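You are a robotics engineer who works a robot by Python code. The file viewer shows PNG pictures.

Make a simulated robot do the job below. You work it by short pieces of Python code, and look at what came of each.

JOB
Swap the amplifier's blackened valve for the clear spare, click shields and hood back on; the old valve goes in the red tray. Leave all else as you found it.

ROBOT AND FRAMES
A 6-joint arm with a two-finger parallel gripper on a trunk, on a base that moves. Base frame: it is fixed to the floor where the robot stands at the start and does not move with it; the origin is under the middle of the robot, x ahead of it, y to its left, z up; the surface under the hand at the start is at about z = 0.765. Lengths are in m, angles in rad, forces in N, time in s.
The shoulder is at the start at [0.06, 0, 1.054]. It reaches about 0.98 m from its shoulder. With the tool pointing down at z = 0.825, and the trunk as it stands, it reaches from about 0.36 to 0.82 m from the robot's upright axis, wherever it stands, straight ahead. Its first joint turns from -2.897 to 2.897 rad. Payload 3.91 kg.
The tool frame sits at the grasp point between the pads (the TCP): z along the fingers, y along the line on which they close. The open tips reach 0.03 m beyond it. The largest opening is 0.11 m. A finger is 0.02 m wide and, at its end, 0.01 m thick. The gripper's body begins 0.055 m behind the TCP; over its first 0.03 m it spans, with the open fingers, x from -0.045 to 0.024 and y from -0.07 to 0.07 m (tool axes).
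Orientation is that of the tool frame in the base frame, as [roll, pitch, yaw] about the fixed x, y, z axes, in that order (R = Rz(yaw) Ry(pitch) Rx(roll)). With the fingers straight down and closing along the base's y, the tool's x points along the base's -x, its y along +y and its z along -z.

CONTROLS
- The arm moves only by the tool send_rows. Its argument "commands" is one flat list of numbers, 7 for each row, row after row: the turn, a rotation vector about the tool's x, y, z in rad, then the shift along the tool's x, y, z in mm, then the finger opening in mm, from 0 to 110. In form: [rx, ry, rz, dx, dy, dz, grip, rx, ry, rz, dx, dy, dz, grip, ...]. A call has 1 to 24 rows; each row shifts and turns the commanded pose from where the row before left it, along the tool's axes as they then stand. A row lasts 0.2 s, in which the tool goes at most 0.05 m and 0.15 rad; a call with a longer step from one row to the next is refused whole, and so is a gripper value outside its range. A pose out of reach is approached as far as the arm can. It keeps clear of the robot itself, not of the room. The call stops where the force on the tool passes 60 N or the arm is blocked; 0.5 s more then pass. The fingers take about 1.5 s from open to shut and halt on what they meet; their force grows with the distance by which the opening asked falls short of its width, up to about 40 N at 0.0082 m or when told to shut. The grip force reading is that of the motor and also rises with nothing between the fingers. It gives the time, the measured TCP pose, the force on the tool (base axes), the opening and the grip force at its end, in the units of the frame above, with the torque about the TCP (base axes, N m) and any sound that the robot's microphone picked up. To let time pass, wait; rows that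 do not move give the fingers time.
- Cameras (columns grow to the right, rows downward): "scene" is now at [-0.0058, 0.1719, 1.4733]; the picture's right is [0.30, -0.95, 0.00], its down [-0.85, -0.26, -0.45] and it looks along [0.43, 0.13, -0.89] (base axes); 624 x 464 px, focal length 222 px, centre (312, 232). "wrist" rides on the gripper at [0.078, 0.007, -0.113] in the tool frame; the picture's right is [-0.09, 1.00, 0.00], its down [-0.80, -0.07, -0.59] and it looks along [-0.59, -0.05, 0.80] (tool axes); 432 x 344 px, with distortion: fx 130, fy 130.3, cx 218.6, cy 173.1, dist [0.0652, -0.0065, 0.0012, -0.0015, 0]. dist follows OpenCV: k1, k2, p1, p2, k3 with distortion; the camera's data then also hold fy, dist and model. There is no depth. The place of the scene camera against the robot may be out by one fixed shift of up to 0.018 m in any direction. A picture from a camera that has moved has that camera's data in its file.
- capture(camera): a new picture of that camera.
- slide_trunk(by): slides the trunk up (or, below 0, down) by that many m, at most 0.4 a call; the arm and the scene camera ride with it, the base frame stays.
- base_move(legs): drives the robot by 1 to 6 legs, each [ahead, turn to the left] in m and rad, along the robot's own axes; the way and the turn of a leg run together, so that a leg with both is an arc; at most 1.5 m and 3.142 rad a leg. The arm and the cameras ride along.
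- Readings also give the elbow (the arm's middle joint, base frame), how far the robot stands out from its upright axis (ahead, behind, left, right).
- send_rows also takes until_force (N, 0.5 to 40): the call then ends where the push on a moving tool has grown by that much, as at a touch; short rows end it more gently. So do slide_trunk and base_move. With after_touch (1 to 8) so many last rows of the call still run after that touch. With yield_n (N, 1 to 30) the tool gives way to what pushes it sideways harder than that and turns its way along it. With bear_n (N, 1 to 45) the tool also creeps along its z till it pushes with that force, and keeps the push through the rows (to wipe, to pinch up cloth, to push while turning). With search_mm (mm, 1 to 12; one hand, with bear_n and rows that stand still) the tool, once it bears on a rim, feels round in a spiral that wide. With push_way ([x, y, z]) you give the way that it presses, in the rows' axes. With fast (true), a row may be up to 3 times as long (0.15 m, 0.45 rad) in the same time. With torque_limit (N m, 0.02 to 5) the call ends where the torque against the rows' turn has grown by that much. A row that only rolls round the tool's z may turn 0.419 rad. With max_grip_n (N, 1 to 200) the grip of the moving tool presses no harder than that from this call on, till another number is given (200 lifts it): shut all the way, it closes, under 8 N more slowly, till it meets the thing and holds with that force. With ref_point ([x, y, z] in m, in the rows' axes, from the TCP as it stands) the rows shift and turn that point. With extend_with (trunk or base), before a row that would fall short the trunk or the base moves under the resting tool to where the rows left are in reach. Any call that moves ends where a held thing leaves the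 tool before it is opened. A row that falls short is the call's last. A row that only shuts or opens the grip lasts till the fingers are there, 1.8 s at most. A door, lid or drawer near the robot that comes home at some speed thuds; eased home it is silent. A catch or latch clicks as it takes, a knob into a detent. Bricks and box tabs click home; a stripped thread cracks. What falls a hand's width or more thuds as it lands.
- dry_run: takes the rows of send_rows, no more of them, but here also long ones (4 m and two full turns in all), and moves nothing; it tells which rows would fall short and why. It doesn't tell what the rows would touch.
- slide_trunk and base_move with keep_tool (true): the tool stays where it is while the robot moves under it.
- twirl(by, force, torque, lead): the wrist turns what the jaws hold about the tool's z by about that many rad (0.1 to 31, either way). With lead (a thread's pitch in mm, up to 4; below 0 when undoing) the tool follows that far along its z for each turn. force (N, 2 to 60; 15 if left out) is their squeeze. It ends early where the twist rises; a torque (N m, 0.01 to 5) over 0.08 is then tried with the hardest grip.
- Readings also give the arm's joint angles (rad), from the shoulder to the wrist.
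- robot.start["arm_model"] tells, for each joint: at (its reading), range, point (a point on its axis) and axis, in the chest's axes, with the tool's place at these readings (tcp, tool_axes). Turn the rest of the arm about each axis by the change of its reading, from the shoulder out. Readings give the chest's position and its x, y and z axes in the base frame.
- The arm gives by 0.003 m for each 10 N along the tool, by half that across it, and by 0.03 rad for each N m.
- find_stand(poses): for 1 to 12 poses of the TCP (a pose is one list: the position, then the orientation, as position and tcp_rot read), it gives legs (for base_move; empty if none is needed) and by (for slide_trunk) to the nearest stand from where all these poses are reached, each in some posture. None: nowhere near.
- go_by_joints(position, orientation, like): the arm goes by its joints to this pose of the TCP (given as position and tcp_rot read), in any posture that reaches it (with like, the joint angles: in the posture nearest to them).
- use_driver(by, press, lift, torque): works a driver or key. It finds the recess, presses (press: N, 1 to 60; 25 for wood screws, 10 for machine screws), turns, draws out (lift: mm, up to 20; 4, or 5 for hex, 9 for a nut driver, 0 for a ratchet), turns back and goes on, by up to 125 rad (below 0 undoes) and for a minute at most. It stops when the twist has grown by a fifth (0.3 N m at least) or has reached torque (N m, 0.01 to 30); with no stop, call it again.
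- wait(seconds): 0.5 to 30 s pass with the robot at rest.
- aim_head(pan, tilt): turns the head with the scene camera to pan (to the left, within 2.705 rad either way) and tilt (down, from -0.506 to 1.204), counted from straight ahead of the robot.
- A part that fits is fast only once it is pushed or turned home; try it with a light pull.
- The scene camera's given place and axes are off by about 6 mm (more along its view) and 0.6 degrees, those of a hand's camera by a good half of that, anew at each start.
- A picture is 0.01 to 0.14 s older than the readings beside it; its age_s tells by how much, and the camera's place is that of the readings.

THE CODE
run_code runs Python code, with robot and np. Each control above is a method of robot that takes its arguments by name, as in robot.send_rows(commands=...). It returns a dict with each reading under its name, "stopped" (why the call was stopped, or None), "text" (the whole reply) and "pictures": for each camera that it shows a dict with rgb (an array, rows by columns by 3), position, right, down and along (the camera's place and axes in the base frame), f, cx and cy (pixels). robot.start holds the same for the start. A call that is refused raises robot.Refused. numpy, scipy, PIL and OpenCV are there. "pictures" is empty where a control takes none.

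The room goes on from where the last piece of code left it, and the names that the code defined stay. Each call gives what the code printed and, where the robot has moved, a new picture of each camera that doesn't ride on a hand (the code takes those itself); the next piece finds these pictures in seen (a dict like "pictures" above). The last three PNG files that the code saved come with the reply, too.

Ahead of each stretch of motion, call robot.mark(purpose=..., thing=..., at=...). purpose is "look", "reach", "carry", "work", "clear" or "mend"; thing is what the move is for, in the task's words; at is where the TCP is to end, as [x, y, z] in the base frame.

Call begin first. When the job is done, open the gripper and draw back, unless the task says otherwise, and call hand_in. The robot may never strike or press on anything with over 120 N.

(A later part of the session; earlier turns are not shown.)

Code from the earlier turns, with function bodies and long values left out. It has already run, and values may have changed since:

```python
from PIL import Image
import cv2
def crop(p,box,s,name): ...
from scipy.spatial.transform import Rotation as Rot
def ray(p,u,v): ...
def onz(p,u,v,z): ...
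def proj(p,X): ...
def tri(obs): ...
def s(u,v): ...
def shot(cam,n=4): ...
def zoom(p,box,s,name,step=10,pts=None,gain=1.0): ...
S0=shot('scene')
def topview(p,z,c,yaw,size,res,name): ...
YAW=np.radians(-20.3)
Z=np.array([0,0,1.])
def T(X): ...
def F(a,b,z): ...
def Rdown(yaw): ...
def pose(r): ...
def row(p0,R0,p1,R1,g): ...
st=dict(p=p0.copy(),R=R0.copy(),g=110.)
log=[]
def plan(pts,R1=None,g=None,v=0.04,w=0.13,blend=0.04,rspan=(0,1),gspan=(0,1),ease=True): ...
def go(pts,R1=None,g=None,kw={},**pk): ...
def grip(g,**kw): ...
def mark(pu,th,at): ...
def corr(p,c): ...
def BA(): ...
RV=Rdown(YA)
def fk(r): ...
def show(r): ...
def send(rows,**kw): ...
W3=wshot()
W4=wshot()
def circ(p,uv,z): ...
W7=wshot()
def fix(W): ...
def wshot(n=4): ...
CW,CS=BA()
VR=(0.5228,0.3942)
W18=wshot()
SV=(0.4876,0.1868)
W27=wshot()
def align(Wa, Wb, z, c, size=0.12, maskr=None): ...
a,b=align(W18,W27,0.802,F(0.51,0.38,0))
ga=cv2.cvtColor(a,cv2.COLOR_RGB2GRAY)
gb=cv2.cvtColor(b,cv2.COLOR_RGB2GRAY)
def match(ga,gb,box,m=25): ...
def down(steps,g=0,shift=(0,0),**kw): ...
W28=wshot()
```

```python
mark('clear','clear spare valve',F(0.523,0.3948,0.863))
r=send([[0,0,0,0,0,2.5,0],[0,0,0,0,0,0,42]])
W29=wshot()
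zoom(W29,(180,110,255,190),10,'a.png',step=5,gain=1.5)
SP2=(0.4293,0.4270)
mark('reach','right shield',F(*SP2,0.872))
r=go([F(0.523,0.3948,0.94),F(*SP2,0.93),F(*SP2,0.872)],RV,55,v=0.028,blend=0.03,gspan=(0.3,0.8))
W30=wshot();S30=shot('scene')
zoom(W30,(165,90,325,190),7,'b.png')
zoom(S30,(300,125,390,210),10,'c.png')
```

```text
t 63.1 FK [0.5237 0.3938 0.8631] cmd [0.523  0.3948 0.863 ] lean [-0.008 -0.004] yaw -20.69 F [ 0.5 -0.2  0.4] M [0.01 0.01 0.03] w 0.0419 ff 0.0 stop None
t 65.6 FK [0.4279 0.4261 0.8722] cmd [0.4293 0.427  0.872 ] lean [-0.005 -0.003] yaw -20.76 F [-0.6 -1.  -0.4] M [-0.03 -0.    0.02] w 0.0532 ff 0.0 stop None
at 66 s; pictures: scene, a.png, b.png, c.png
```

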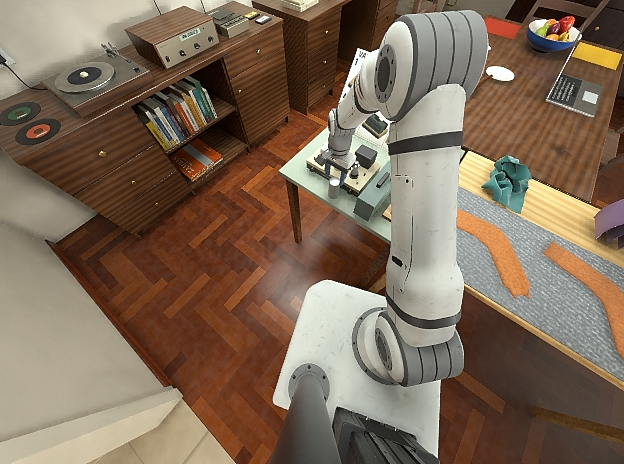

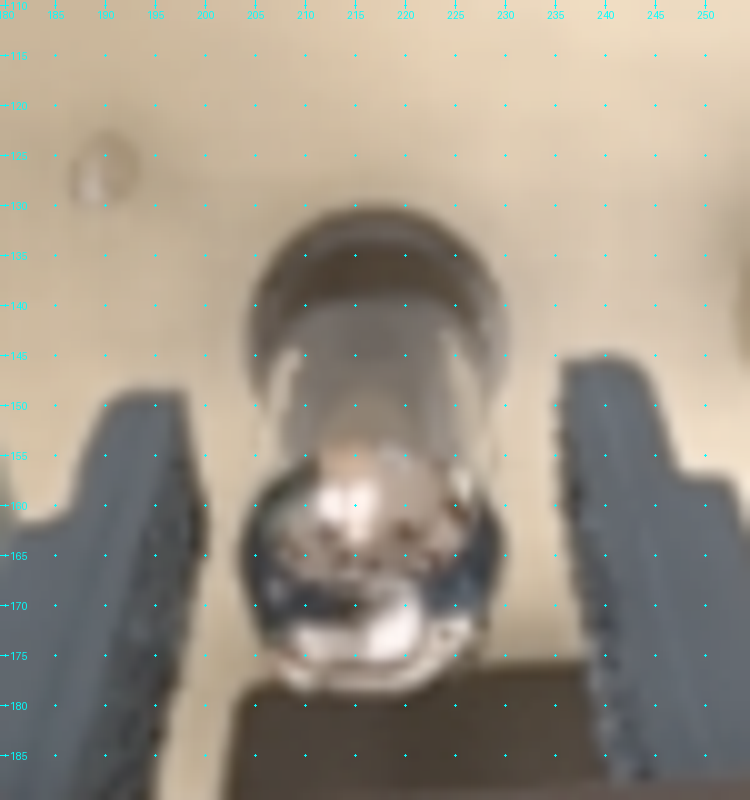

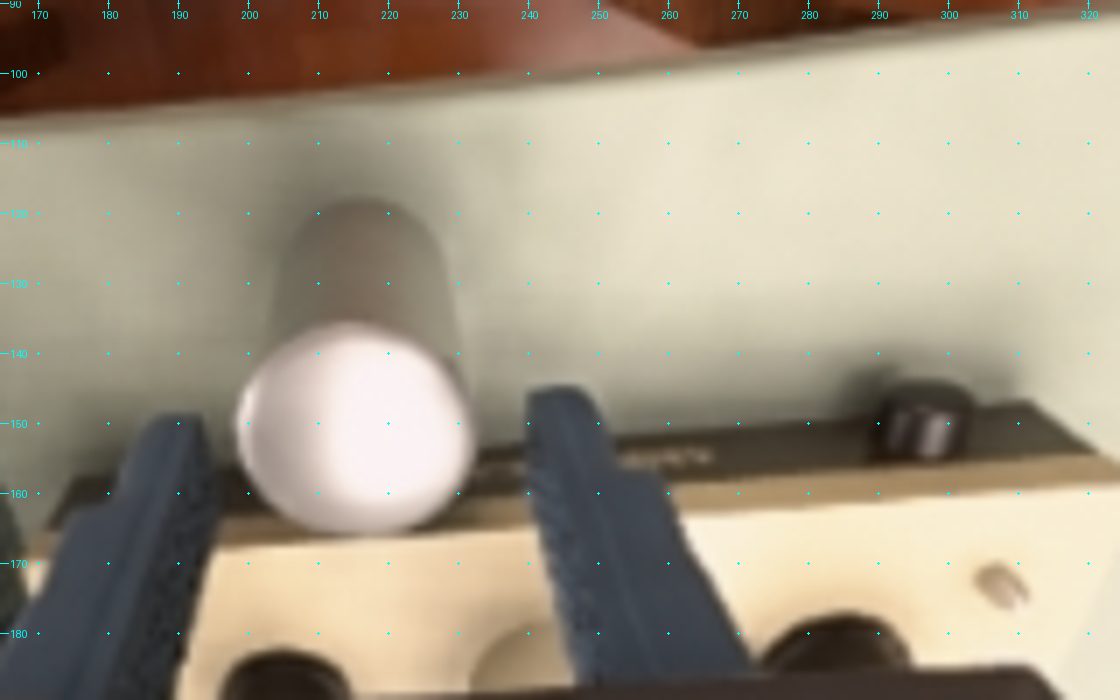

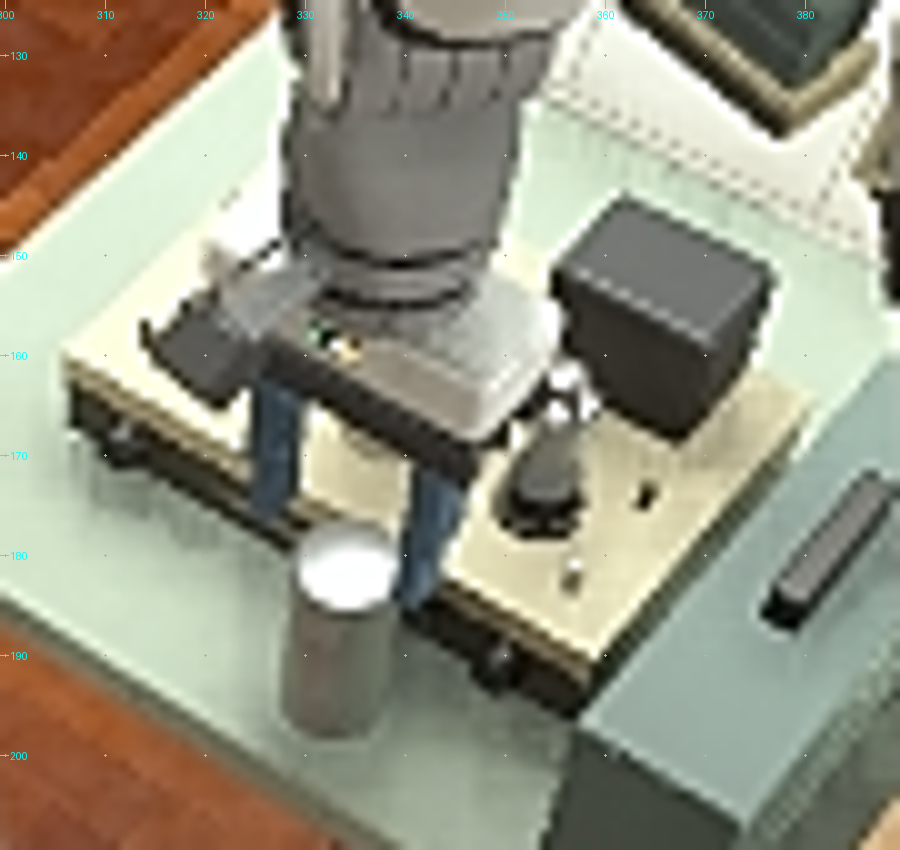

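```python
SP2=(0.430,0.4256)
mark('reach','right shield',F(*SP2,0.837))
r=go([F(*SP2,0.837)],RV,55,v=0.012)
r=grip(0,max_grip_n=25)
W31=wshot()
zoom(W31,(165,90,325,190),7,'a.png')
if abs(r['gripper_width']-0.0434)<0.001:
    SR2=(0.5232,0.3947)
    mark('carry','right shield',F(*SR2,0.887))
    r=go([F(*SP2,0.99),F(*SR2,0.99),F(*SR2,0.971)],RV,v=0.028,blend=0.03)
    W32=wshot()
    zoom(W32,(165,70,325,170),7,'b.png')
```

```text
t 66.9 FK [0.4298 0.4252 0.838 ] cmd [0.43   0.4256 0.837 ] lean [-0.005 -0.001] yaw -20.86 F [ 0.3 -0.3 -0.2] M [0.02 0.01 0.01] w 0.0532 ff 0.0 stop None
t 67.9 FK [0.4299 0.425  0.8381] cmd [0.43   0.4256 0.837 ] lean [-0.004 -0.002] yaw -20.77 F [1.  0.1 1. ] M [-0.03  0.01  0.03] w 0.0434 ff 22.3 stop None
   > mean force: [0.11, -0.44, 0.44]
t 70.6 FK [0.5231 0.394  0.9718] cmd [0.5232 0.3947 0.971 ] lean [-0.005 -0.002] yaw -20.80 F [-1.1  0.6 -0.6] M [-0.01 -0.04 -0.01] w 0.0434 ff 22.0 stop None
at 71 s; pictures: scene, a.png, b.png
```

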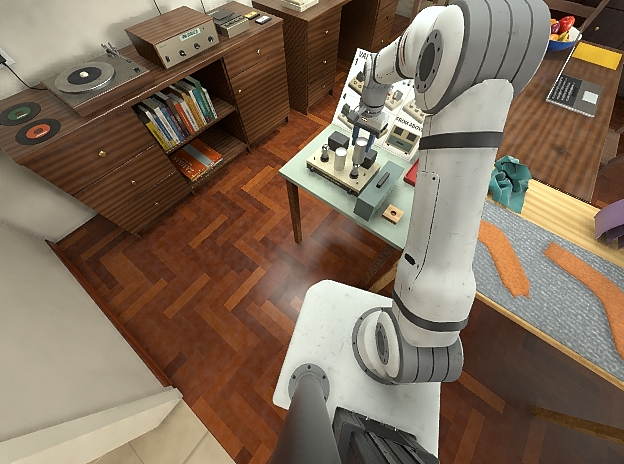

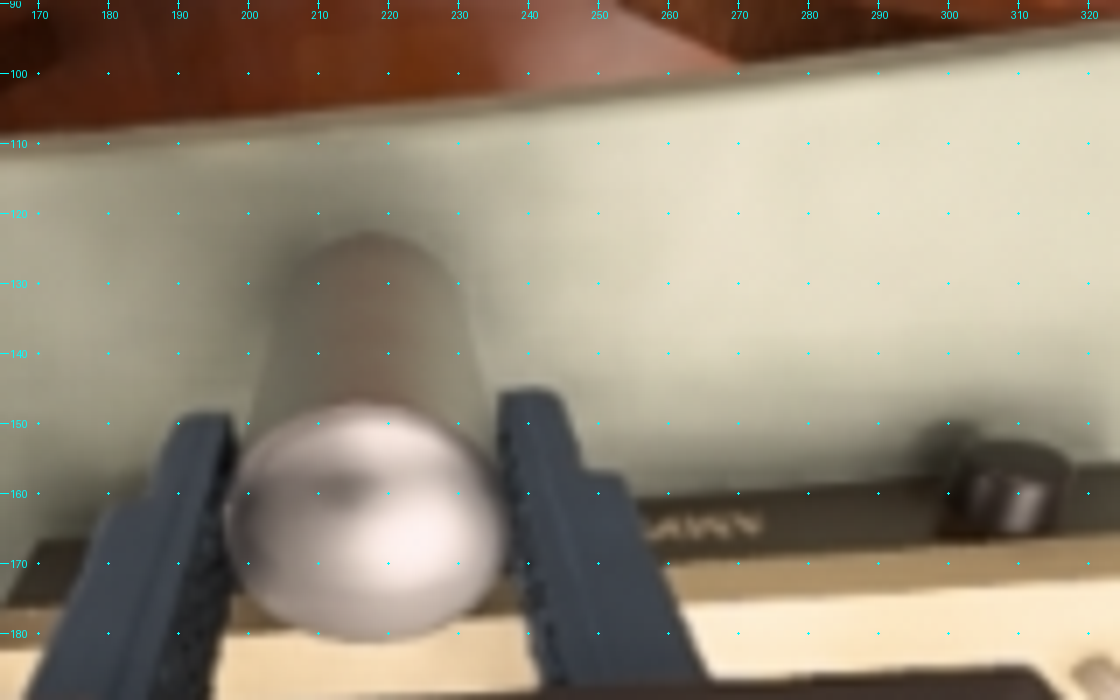

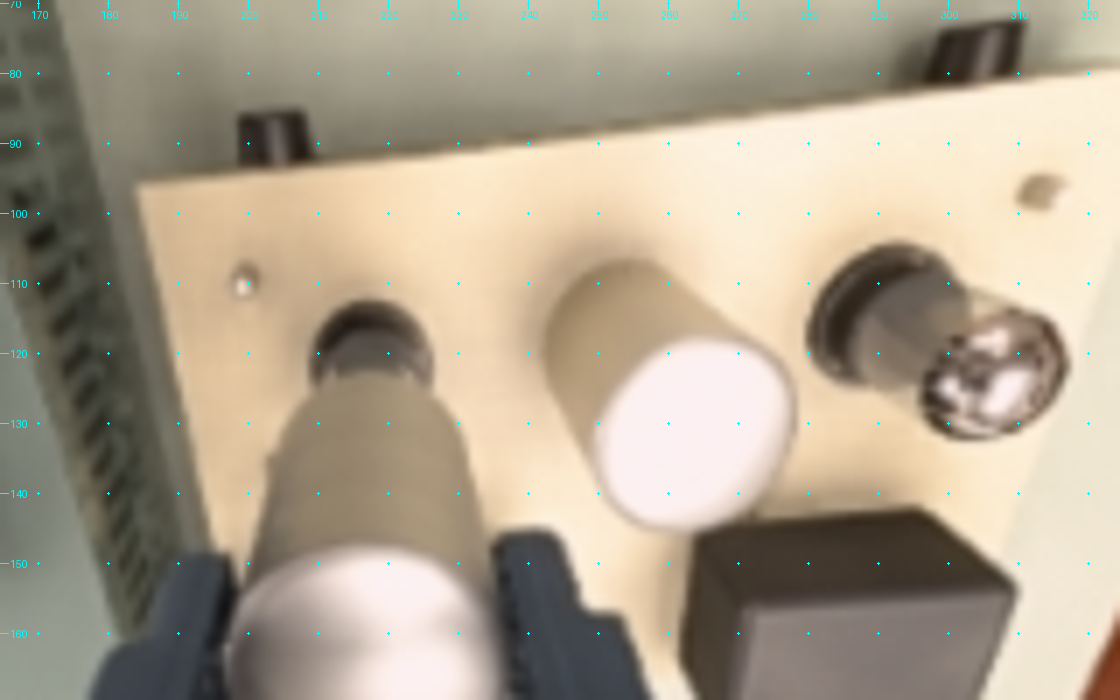

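```python
mark('work','right shield',F(0.524,0.3947,0.887))
r=down([5]*13+[4,3,3,2,2,2,1.5,1.5,1,1],shift=(0.8,0),until_force=7)
W33=wshot()
zoom(W33,(165,90,325,190),7,'a.png')
```

```text
t 75.4 FK [0.523  0.3928 0.8871] cmd [0.524  0.3947 0.885 ] lean [-0.007 -0.003] yaw -20.86 F [-0.8  0.1  2.9] M [-0.07  0.05 -0.04] w 0.0434 ff 22.0 stop None
   > heard: snap
at 75 s; pictures: scene, a.png
```

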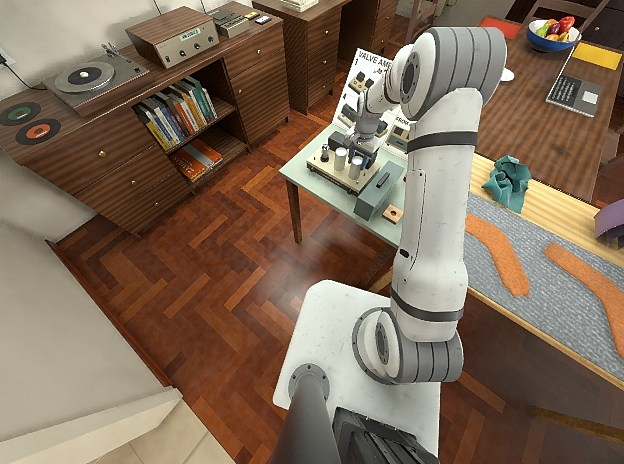

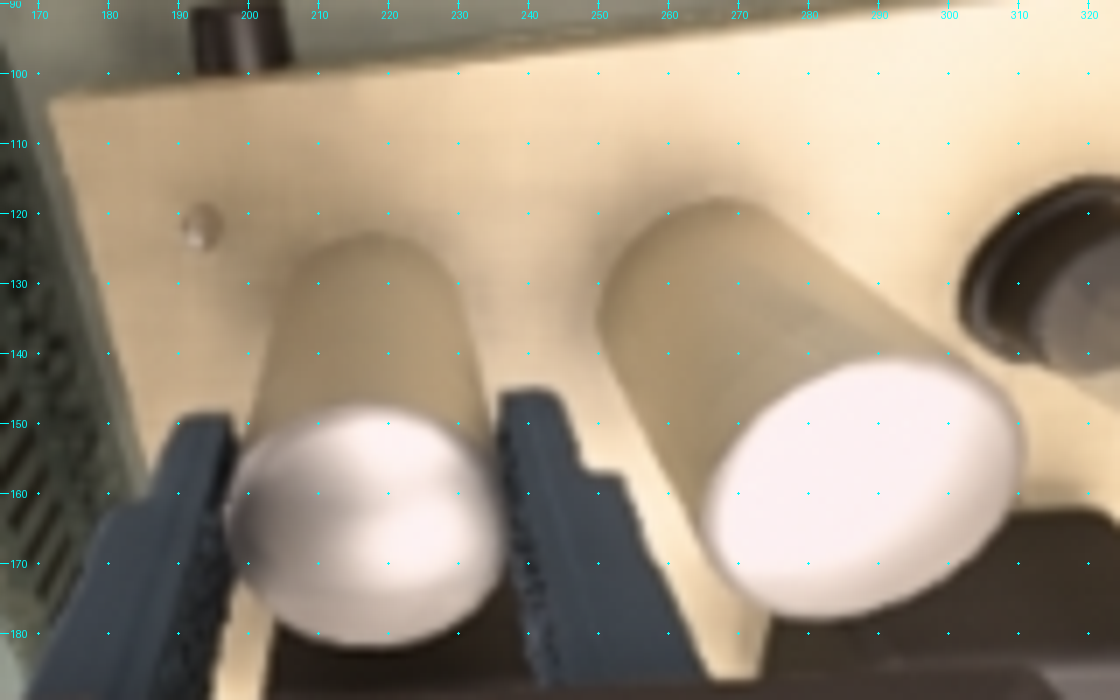

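```python
r=down([1.5,0,0])
fz=r['mean force'][2]
r=down([-(fz+2.5)/2.4/2]*2+[0,0,0])
```

```text
t 76.1 FK [0.5228 0.3939 0.8874] cmd [0.524  0.3947 0.8835] lean [-0.006 -0.003] yaw -20.82 F [-1.8 -1.7  8.4] M [-0.08  0.1  -0.04] w 0.0434 ff 21.8 stop None
   > mean force: [-3.78, -0.81, 9.1]
t 77.2 FK [0.5234 0.3931 0.8874] cmd [0.524  0.3947 0.8883] lean [-0.007 -0.003] yaw -20.75 F [-3.2 -0.3 -1. ] M [-0.    0.01 -0.06] w 0.0434 ff 21.0 stop None
   > mean force: [-3.62, 1.49, -1.13]
at 77 s; pictures: scene
```

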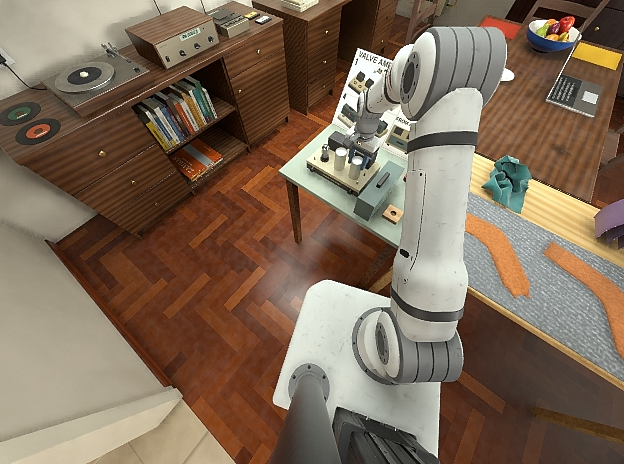

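```python
r=down([-0.8,0,0,0],shift=(-0.6,0))
```

```text
t 78.1 FK [0.5233 0.3927 0.8879] cmd [0.5234 0.3947 0.8891] lean [-0.007 -0.004] yaw -20.82 F [-2.3 -1.7 -4.1] M [0.   0.   0.01] w 0.0434 ff 21.6 stop None
   > mean force: [-3.08, -0.07, -3.15]
at 78 s; pictures: scene
```

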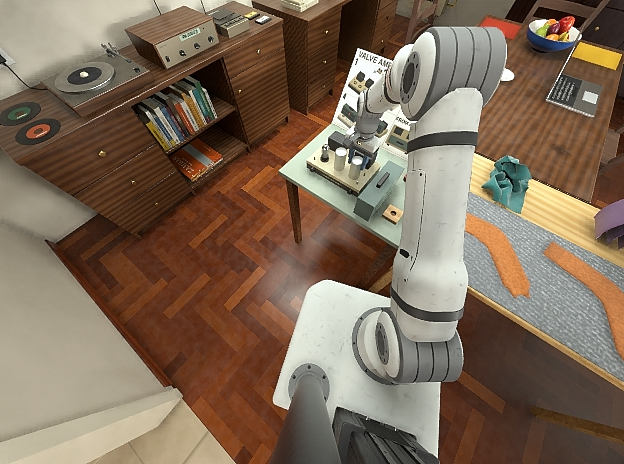

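```python
mark('clear','right shield',F(0.5234,0.3947,0.8878))
r=send([[0,0,0,0,0,1.3,0],[0,0,0,0,0,0,55]])
HP=(0.5208,0.2802)
mark('reach','hood',F(*HP,0.8825))
r=go([F(0.5234,0.3947,0.945),F(*HP,0.945),F(*HP,0.8825)],RV,31,v=0.026,blend=0.028,gspan=(0.35,0.9))
W34=wshot()
zoom(W34,(90,0,432,200),3.5,'a.png',step=20)
ga=cv2.cvtColor(W7['rgb'],cv2.COLOR_RGB2GRAY);gb=cv2.cvtColor(W34['rgb'],cv2.COLOR_RGB2GRAY)
zoom(dict(rgb=np.dstack([ga,gb,gb])),(130,0,400,200),4.5,'b.png',step=20)
```

```text
t 79.0 FK [0.524  0.3932 0.8874] cmd [0.5234 0.3947 0.8878] lean [-0.005 -0.002] yaw -20.82 F [ 0.1  0.5 -0.5] M [0.04 0.   0.02] w 0.0554 ff 0.1 stop None
t 81.6 FK [0.5206 0.2786 0.8827] cmd [0.5208 0.2802 0.8825] lean [-0.001 -0.003] yaw -20.90 F [-0.1  0.3  0.5] M [ 0.03 -0.02 -0.01] w 0.0302 ff 0.0 stop None
at 82 s; pictures: scene, a.png, b.png
```

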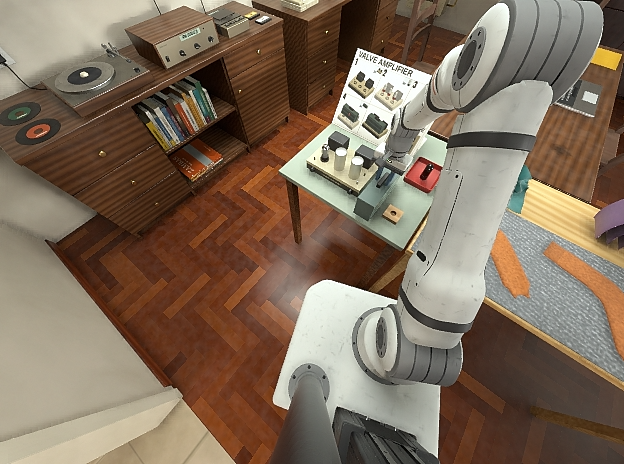

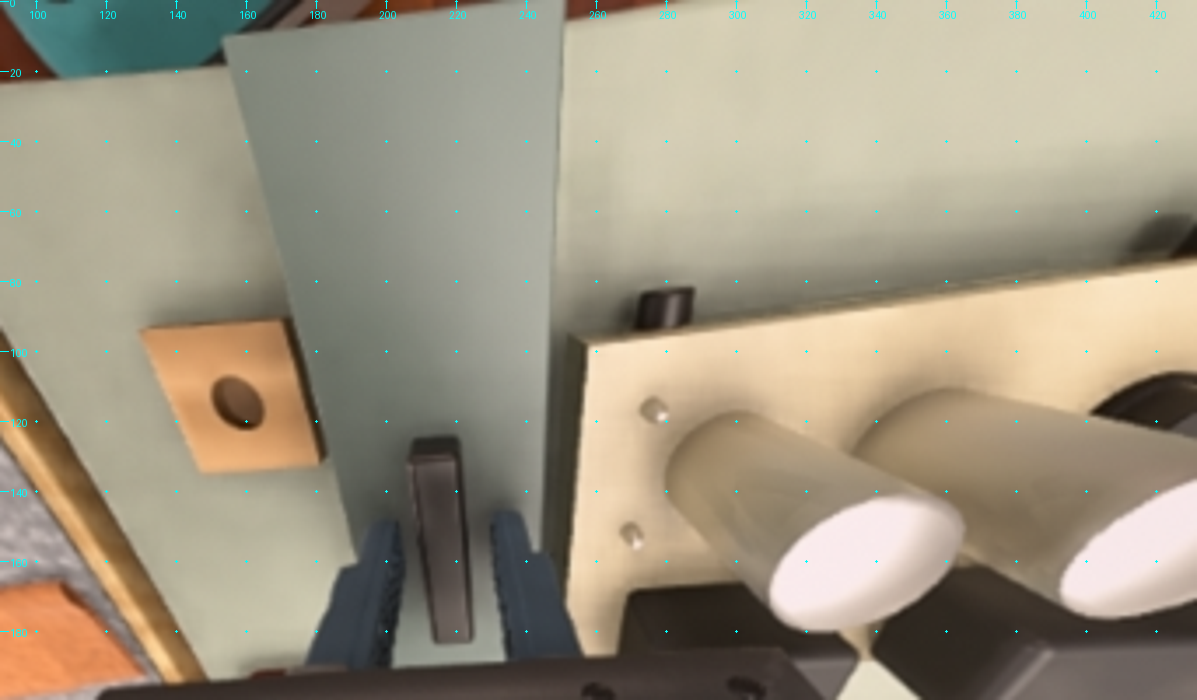

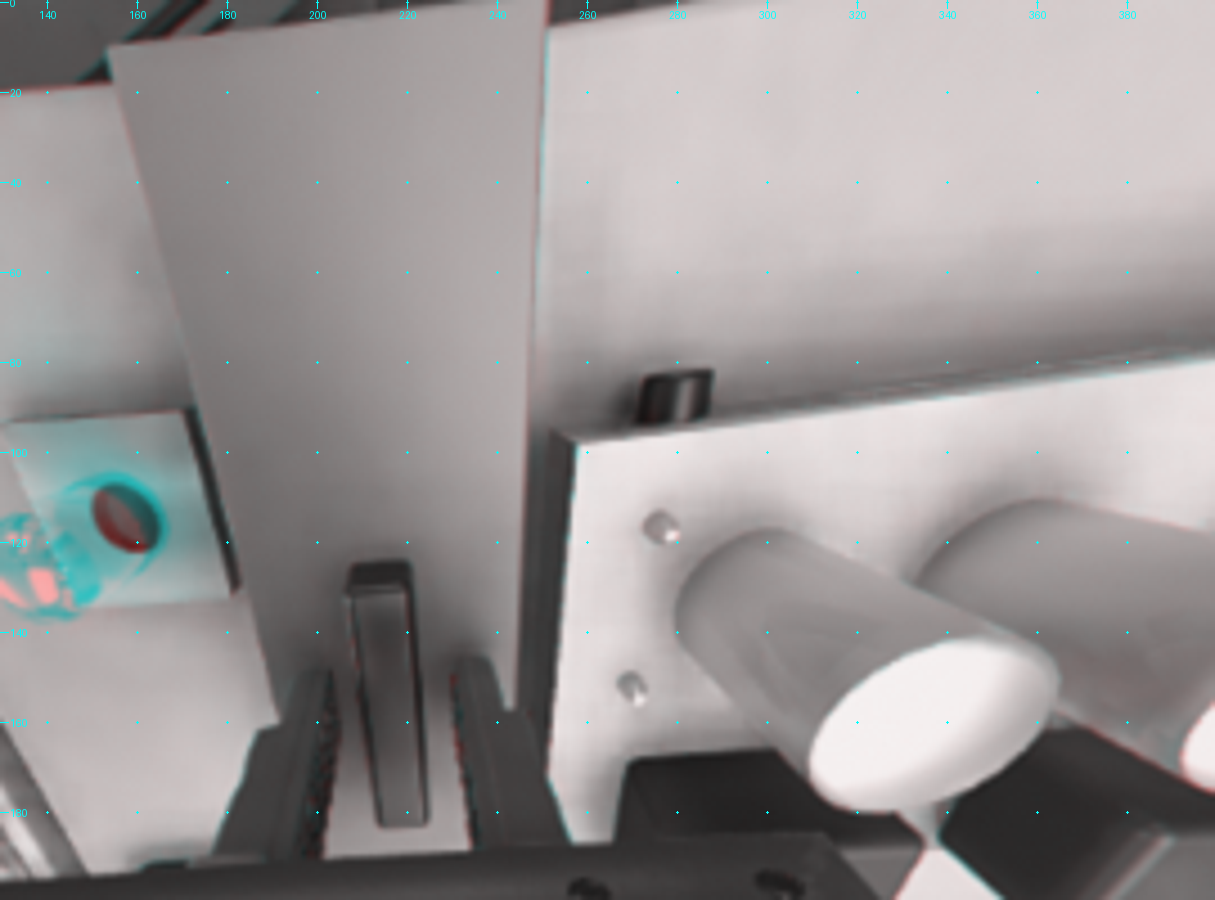

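```python
r=grip(0,max_grip_n=200)
if abs(r['gripper_width']-0.0155)<0.001:
    HB=(0.524,0.4675)
    RH2=Rdown(np.radians(69.35))
    mark('carry','hood',F(*HB,0.932))
    r=go([F(*HP,1.06),F(*HB,1.06),F(*HB,1.035)],RH2,v=0.032,w=0.148,blend=0.04,rspan=(0.36,0.95))
    W35=wshot();S35=shot('scene')
    ga=cv2.cvtColor(W4['rgb'],cv2.COLOR_RGB2GRAY);gb=cv2.cvtColor(W35['rgb'],cv2.COLOR_RGB2GRAY)
    zoom(dict(rgb=np.dstack([ga,gb,gb])),(110,0,290,200),5.5,'a.png',step=20)
    zoom(S35,(290,90,400,210),9,'b.png')
```

```text
t 82.2 FK [0.521  0.2788 0.8831] cmd [0.5208 0.2802 0.8825] lean [-0.    -0.002] yaw -20.78 F [-0.4 -0.4  0.7] M [ 0.02 -0.02  0.03] w 0.0153 ff 39.8 stop None
   > mean force: [-0.11, 0.15, 0.37]
t 86.8 FK [0.5256 0.4669 1.0355] cmd [0.524  0.4675 1.035 ] lean [-0.004 -0.004] yaw 69.22 F [-0.2 -0.2 -2.6] M [-0.    0.01 -0.04] w 0.0152 ff 40.3 stop None
at 87 s; pictures: scene, a.png, b.png
```

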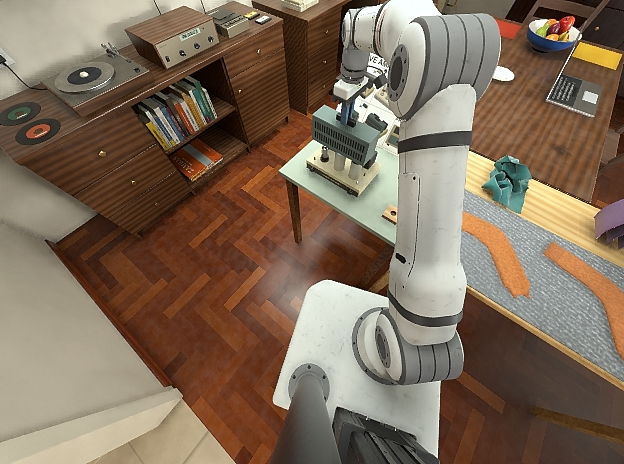

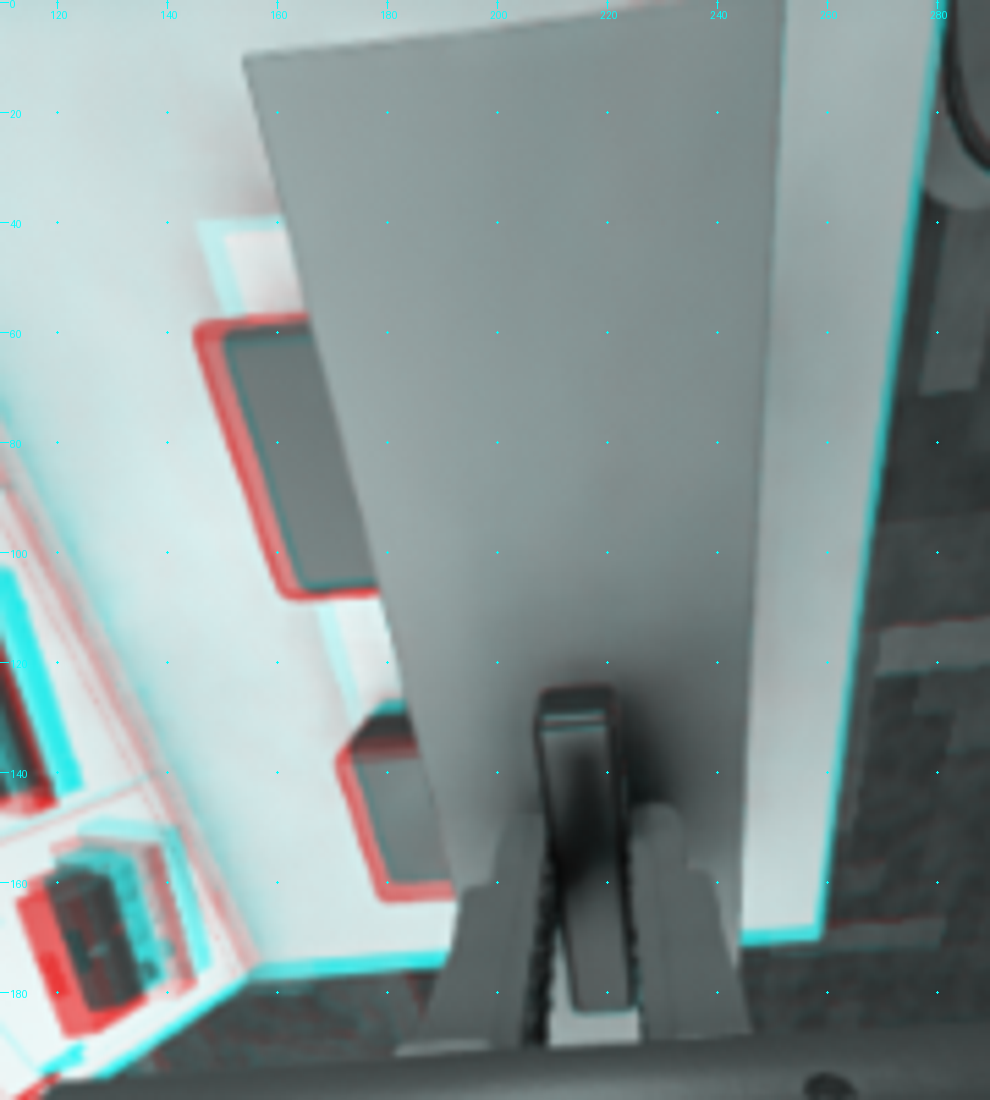

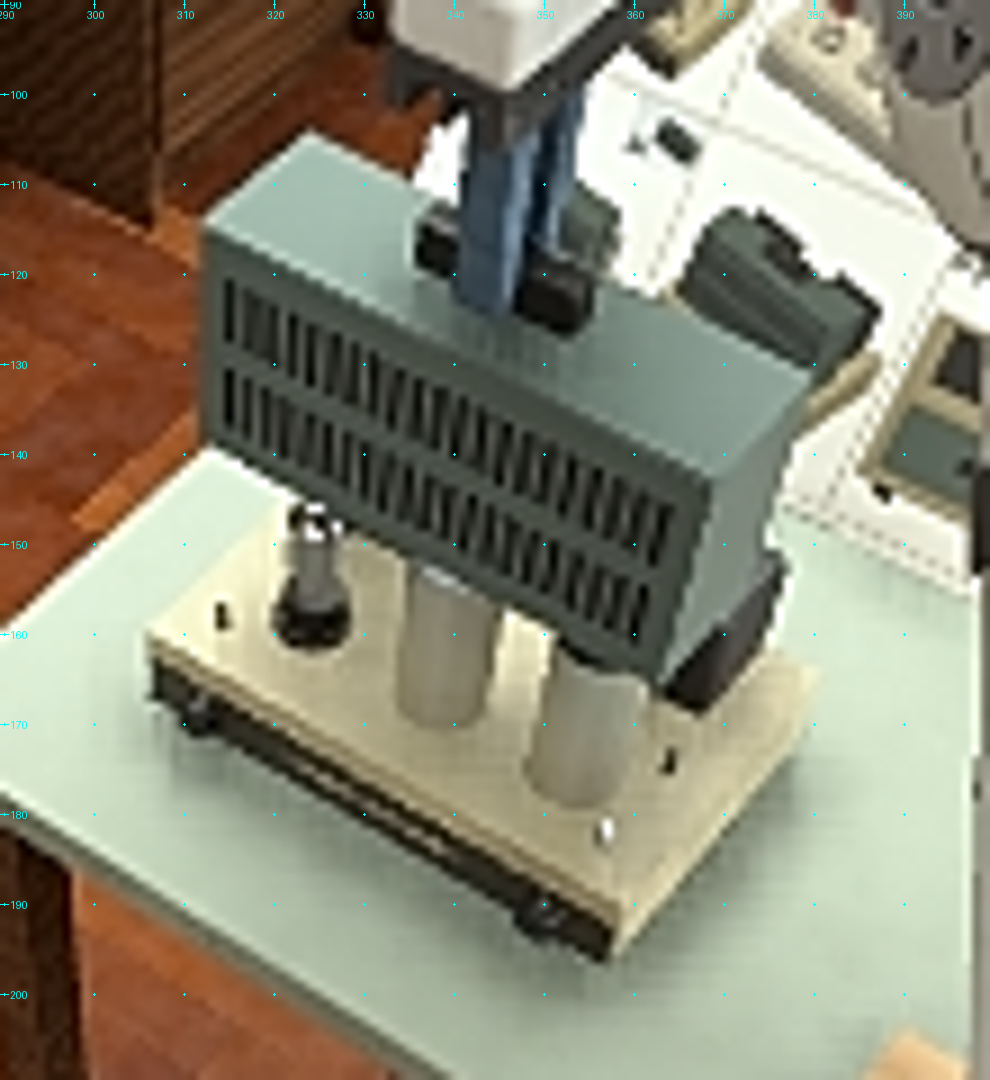

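```python
Rc=Rot.from_rotvec(np.cross(-Z,F(0.004,0.003,0))).as_matrix()@st['R']
HB=(0.5228,0.4666)
mark('carry','hood',F(*HB,0.932))
r=go([F(*HB,1.02),F(*HB,0.953)],Rc,v=0.014,blend=0.005,rspan=(0,0.3))
W36=wshot()
def cmp(Wa,Wb,z,c,size=0.06):
    a,b=align(Wa,Wb,z,c,size=0.12)
    ga=cv2.cvtColor(a,cv2.COLOR_RGB2GRAY);gb=cv2.cvtColor(b,cv2.COLOR_RGB2GRAY)
    print(match(ga,gb,(240,240,360,360)));return np.dstack([ga,gb,gb])
Image.fromarray(np.hstack([cmp(W3,W36,0.802,F(0.643,0.334,0)),cmp(W3,W36,0.8566,F(0.635,0.494,0))])).save('a.png')
```

```text
t 88.8 FK [0.5234 0.4658 0.9542] cmd [0.5228 0.4666 0.953 ] lean [0.002 0.002] yaw 69.10 F [ 0.2 -0.2 -2.4] M [-0.02  0.05 -0.02] w 0.0152 ff 39.9 stop None
(0.963874340057373, 'feature moved a,b mm', 1.2000000000000002, -1.2000000000000002)
(0.9986212849617004, 'feature moved a,b mm', 1.2000000000000002, -0.8)
at 89 s; pictures: scene, a.png
```

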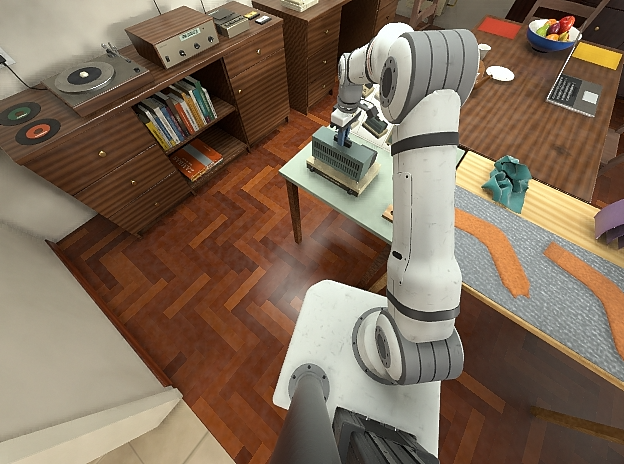

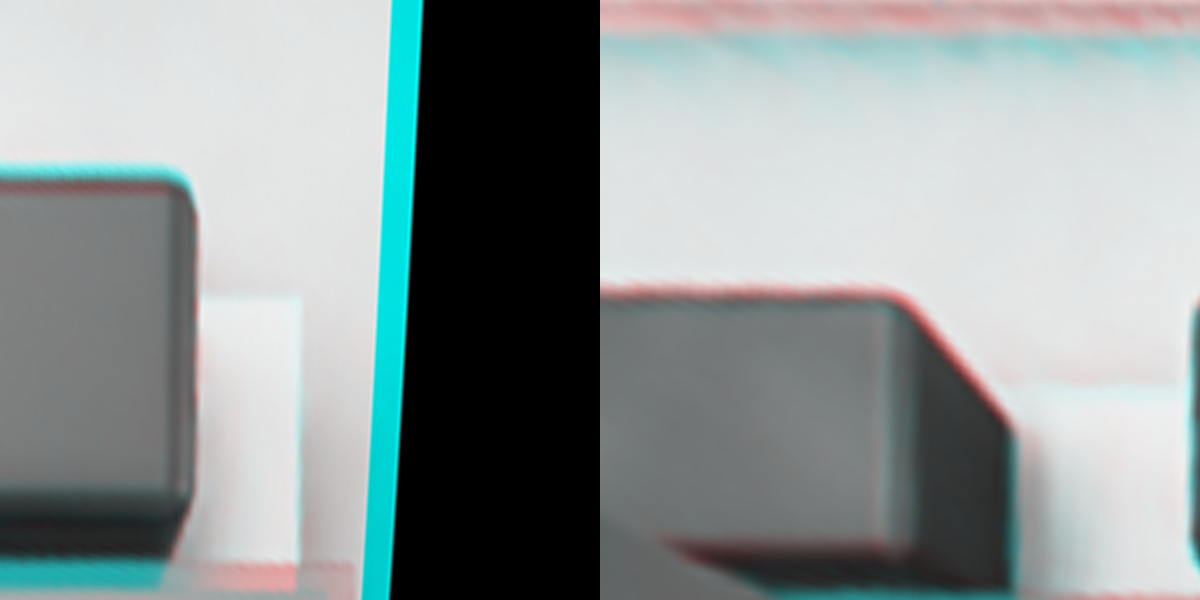

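```python
mark('work','hood',F(0.5239,0.4656,0.932))
r=down([2,3,3,2,2,2,2,2,2,1.5,1.5,1,1],shift=(1.1,-1.0),until_force=12)
W37=wshot();S37=shot('scene')
ga=cv2.cvtColor(W3['rgb'],cv2.COLOR_RGB2GRAY);gb=cv2.cvtColor(W37['rgb'],cv2.COLOR_RGB2GRAY)
zoom(dict(rgb=np.dstack([ga,gb,gb])),(90,0,290,200),5,'a.png',step=20)
zoom(S37,(300,100,390,200),10,'b.png')
```

```text
t 91.6 FK [0.5239 0.4658 0.9323] cmd [0.5239 0.4656 0.928 ] lean [ 0. -0.] yaw 69.21 F [0.6 2.8 5.5] M [-0.09  0.19  0.01] w 0.0152 ff 39.5 stop None
   > heard: snap
at 92 s; pictures: scene, a.png, b.png
```

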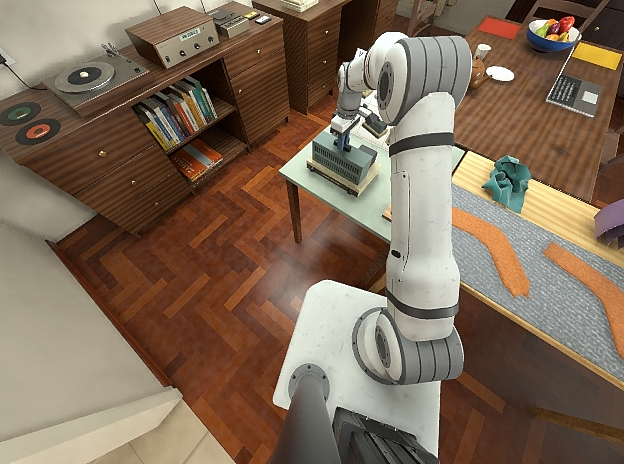

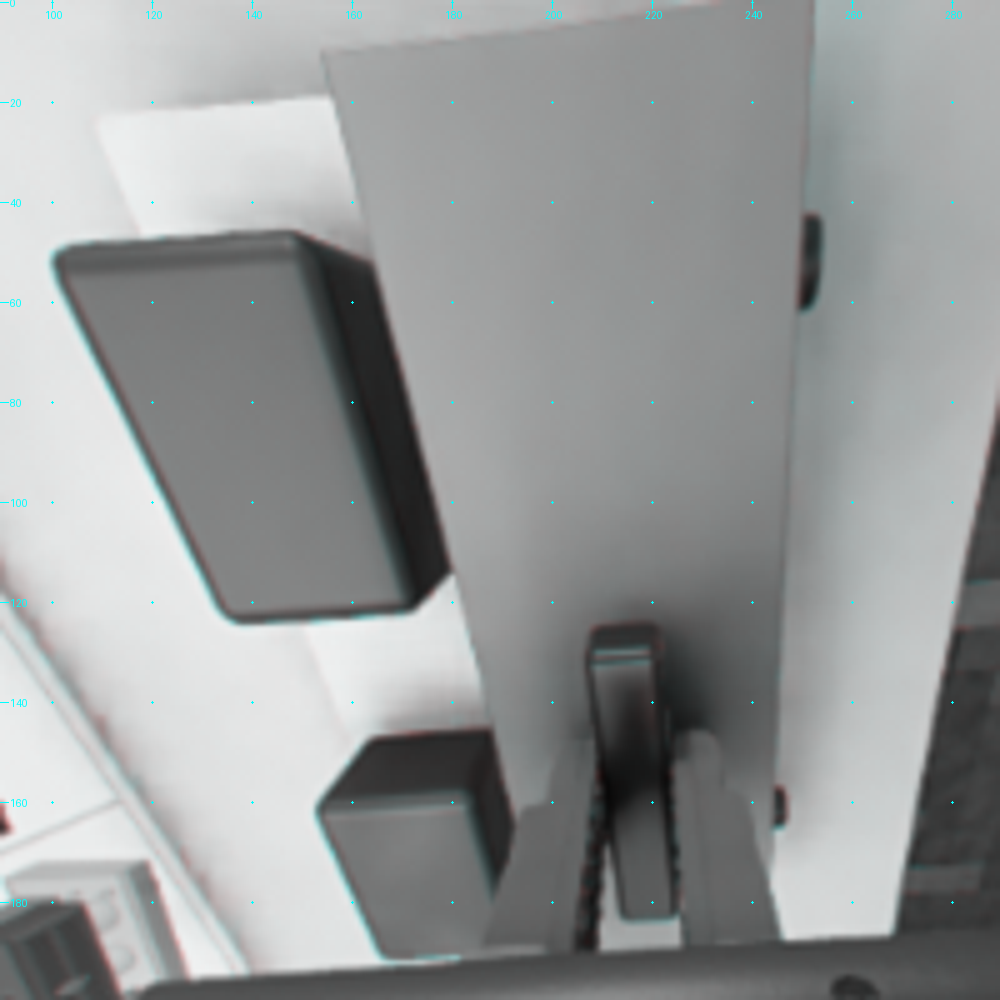

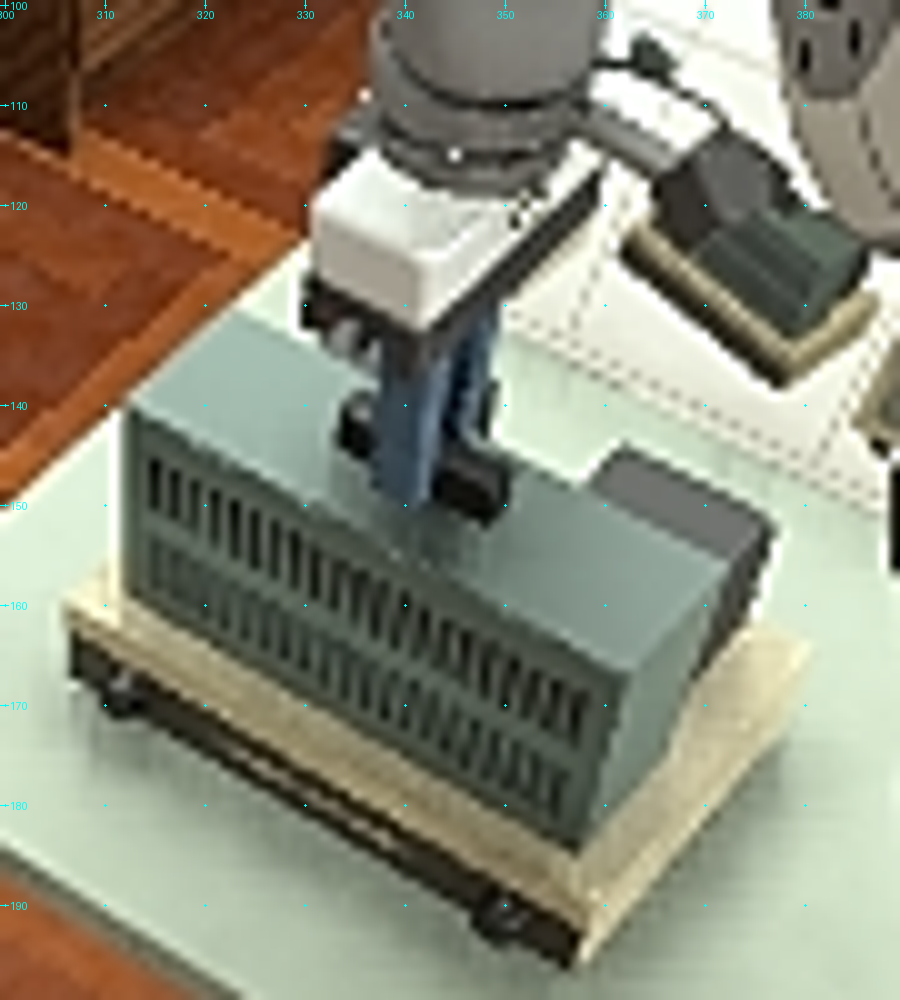

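```python
r=down([1.5,0,0])
fz=r['mean force'][2]
r=down([-(fz+5.5)/2.1/2]*2+[0,0,0])
```

```text
t 92.3 FK [0.524  0.4657 0.9331] cmd [0.5239 0.4656 0.9265] lean [ 0. -0.] yaw 69.21 F [-0.3  3.5 10. ] M [-0.1   0.23  0.07] w 0.0152 ff 39.8 stop None
   > mean force: [1.01, 3.23, 9.65]
t 93.4 FK [0.5239 0.466  0.9336] cmd [0.5239 0.4656 0.9337] lean [0.002 0.001] yaw 69.33 F [ 0.1  4.2 -4.6] M [-0.21  0.11  0.08] w 0.0152 ff 39.9 stop None
   > mean force: [1.46, 3.12, -3.69]
at 93 s; pictures: scene
```

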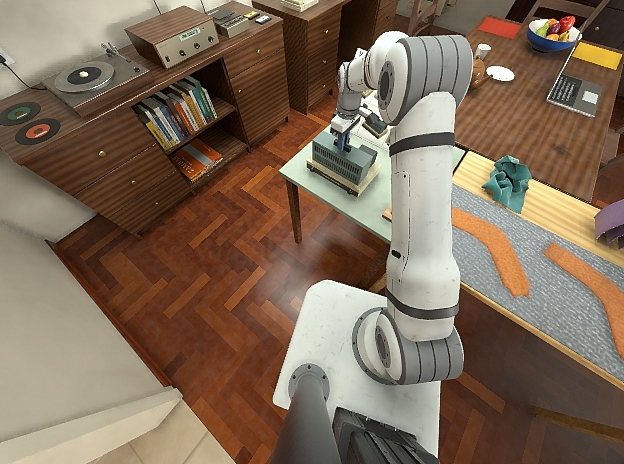

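```python
r=down([-1.0,0,0,0],shift=(0,0.5))
```

```text
t 94.3 FK [0.5239 0.4659 0.9334] cmd [0.5239 0.4661 0.9347] lean [0.002 0.002] yaw 69.33 F [ 0.1  4.5 -5. ] M [-0.18  0.12  0.08] w 0.0152 ff 39.6 stop None
   > mean force: [1.33, 3.07, -5.97]
at 94 s; pictures: scene
```

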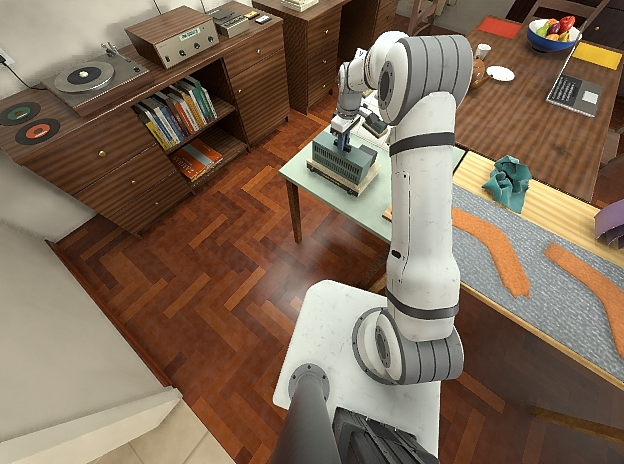

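```python
END=F(0.46,0.43,1.06)
mark('clear','hood',END)
r=send([[0,0,0,0,0,2.5,0],[0,0,0,0,0,0,40]])
r=go([F(0.5239,0.4661,1.02),END],None,90,v=0.03,blend=0.04)
W38=wshot();S38=shot('scene')
zoom(W38,(0,0,432,220),2.8,'a.png',step=40)
a=Image.fromarray(S0['rgb']).crop((290,115,390,210)).resize((600,570),Image.BICUBIC);b=Image.fromarray(S38['rgb']).crop((290,115,390,210)).resize((600,570),Image.BICUBIC)
Image.fromarray(np.hstack([a,b])).save('b.png')
print([ (q['clock'],l) for q in log for l in q['text'].split('\n') if l.startswith('heard')])
```

```text
t 95.2 FK [0.5247 0.4648 0.9328] cmd [0.5239 0.4661 0.9322] lean [0.002 0.002] yaw 69.33 F [0.3 0.2 0. ] M [ 0.01 -0.01  0.  ] w 0.0403 ff 0.0 stop None
t 97.2 FK [0.4614 0.4283 1.0604] cmd [0.46 0.43 1.06] lean [0.001 0.   ] yaw 69.27 F [ 0.2  0.4 -0.1] M [ 0.03  0.   -0.01] w 0.0902 ff 0.2 stop None
[(7.4, 'heard: pop'), (22.5, 'heard: pop'), (38.0, 'heard: pop'), (60.1, 'heard: snap'), (75.4, 'heard: snap'), (91.6, 'heard: snap')]
at 97 s; pictures: scene, a.png, b.png
```

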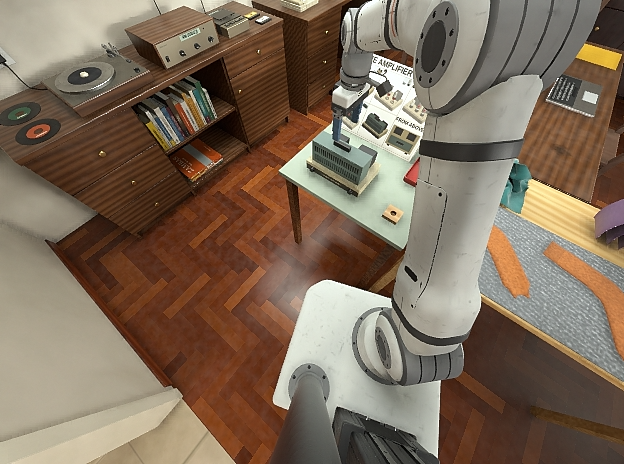

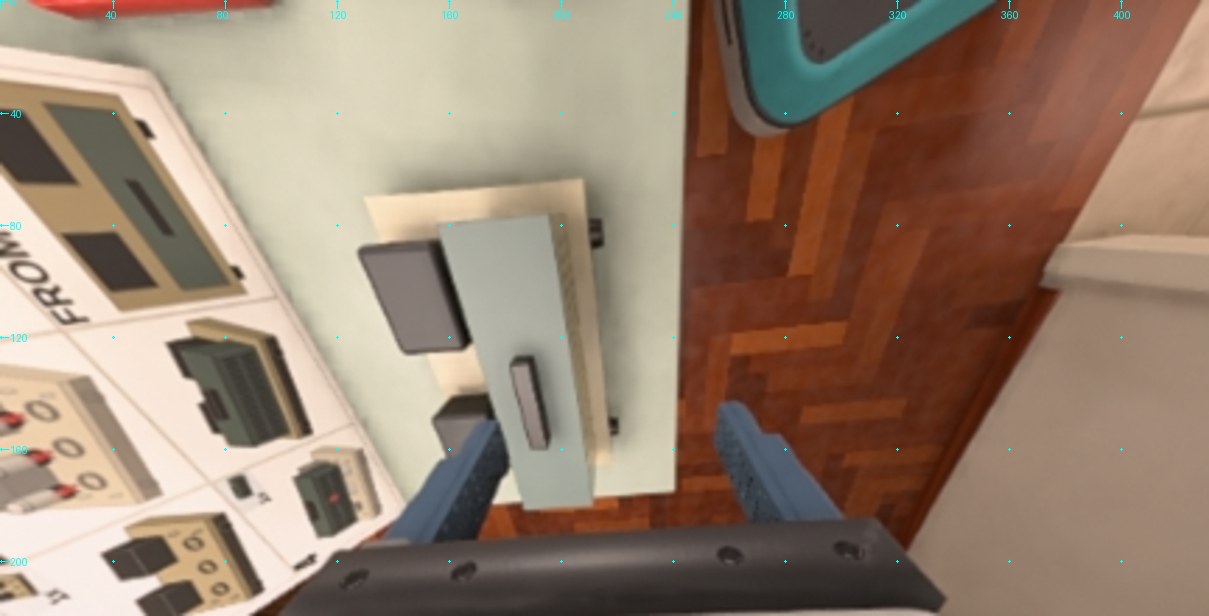

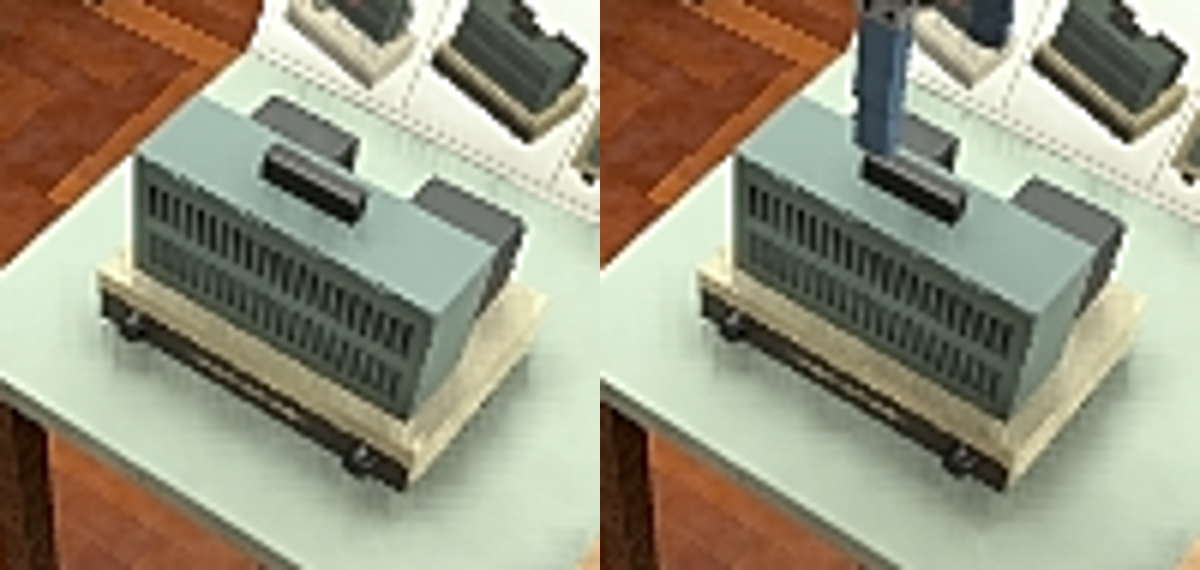

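Request:
hand_in()

```text
Handed in.
```

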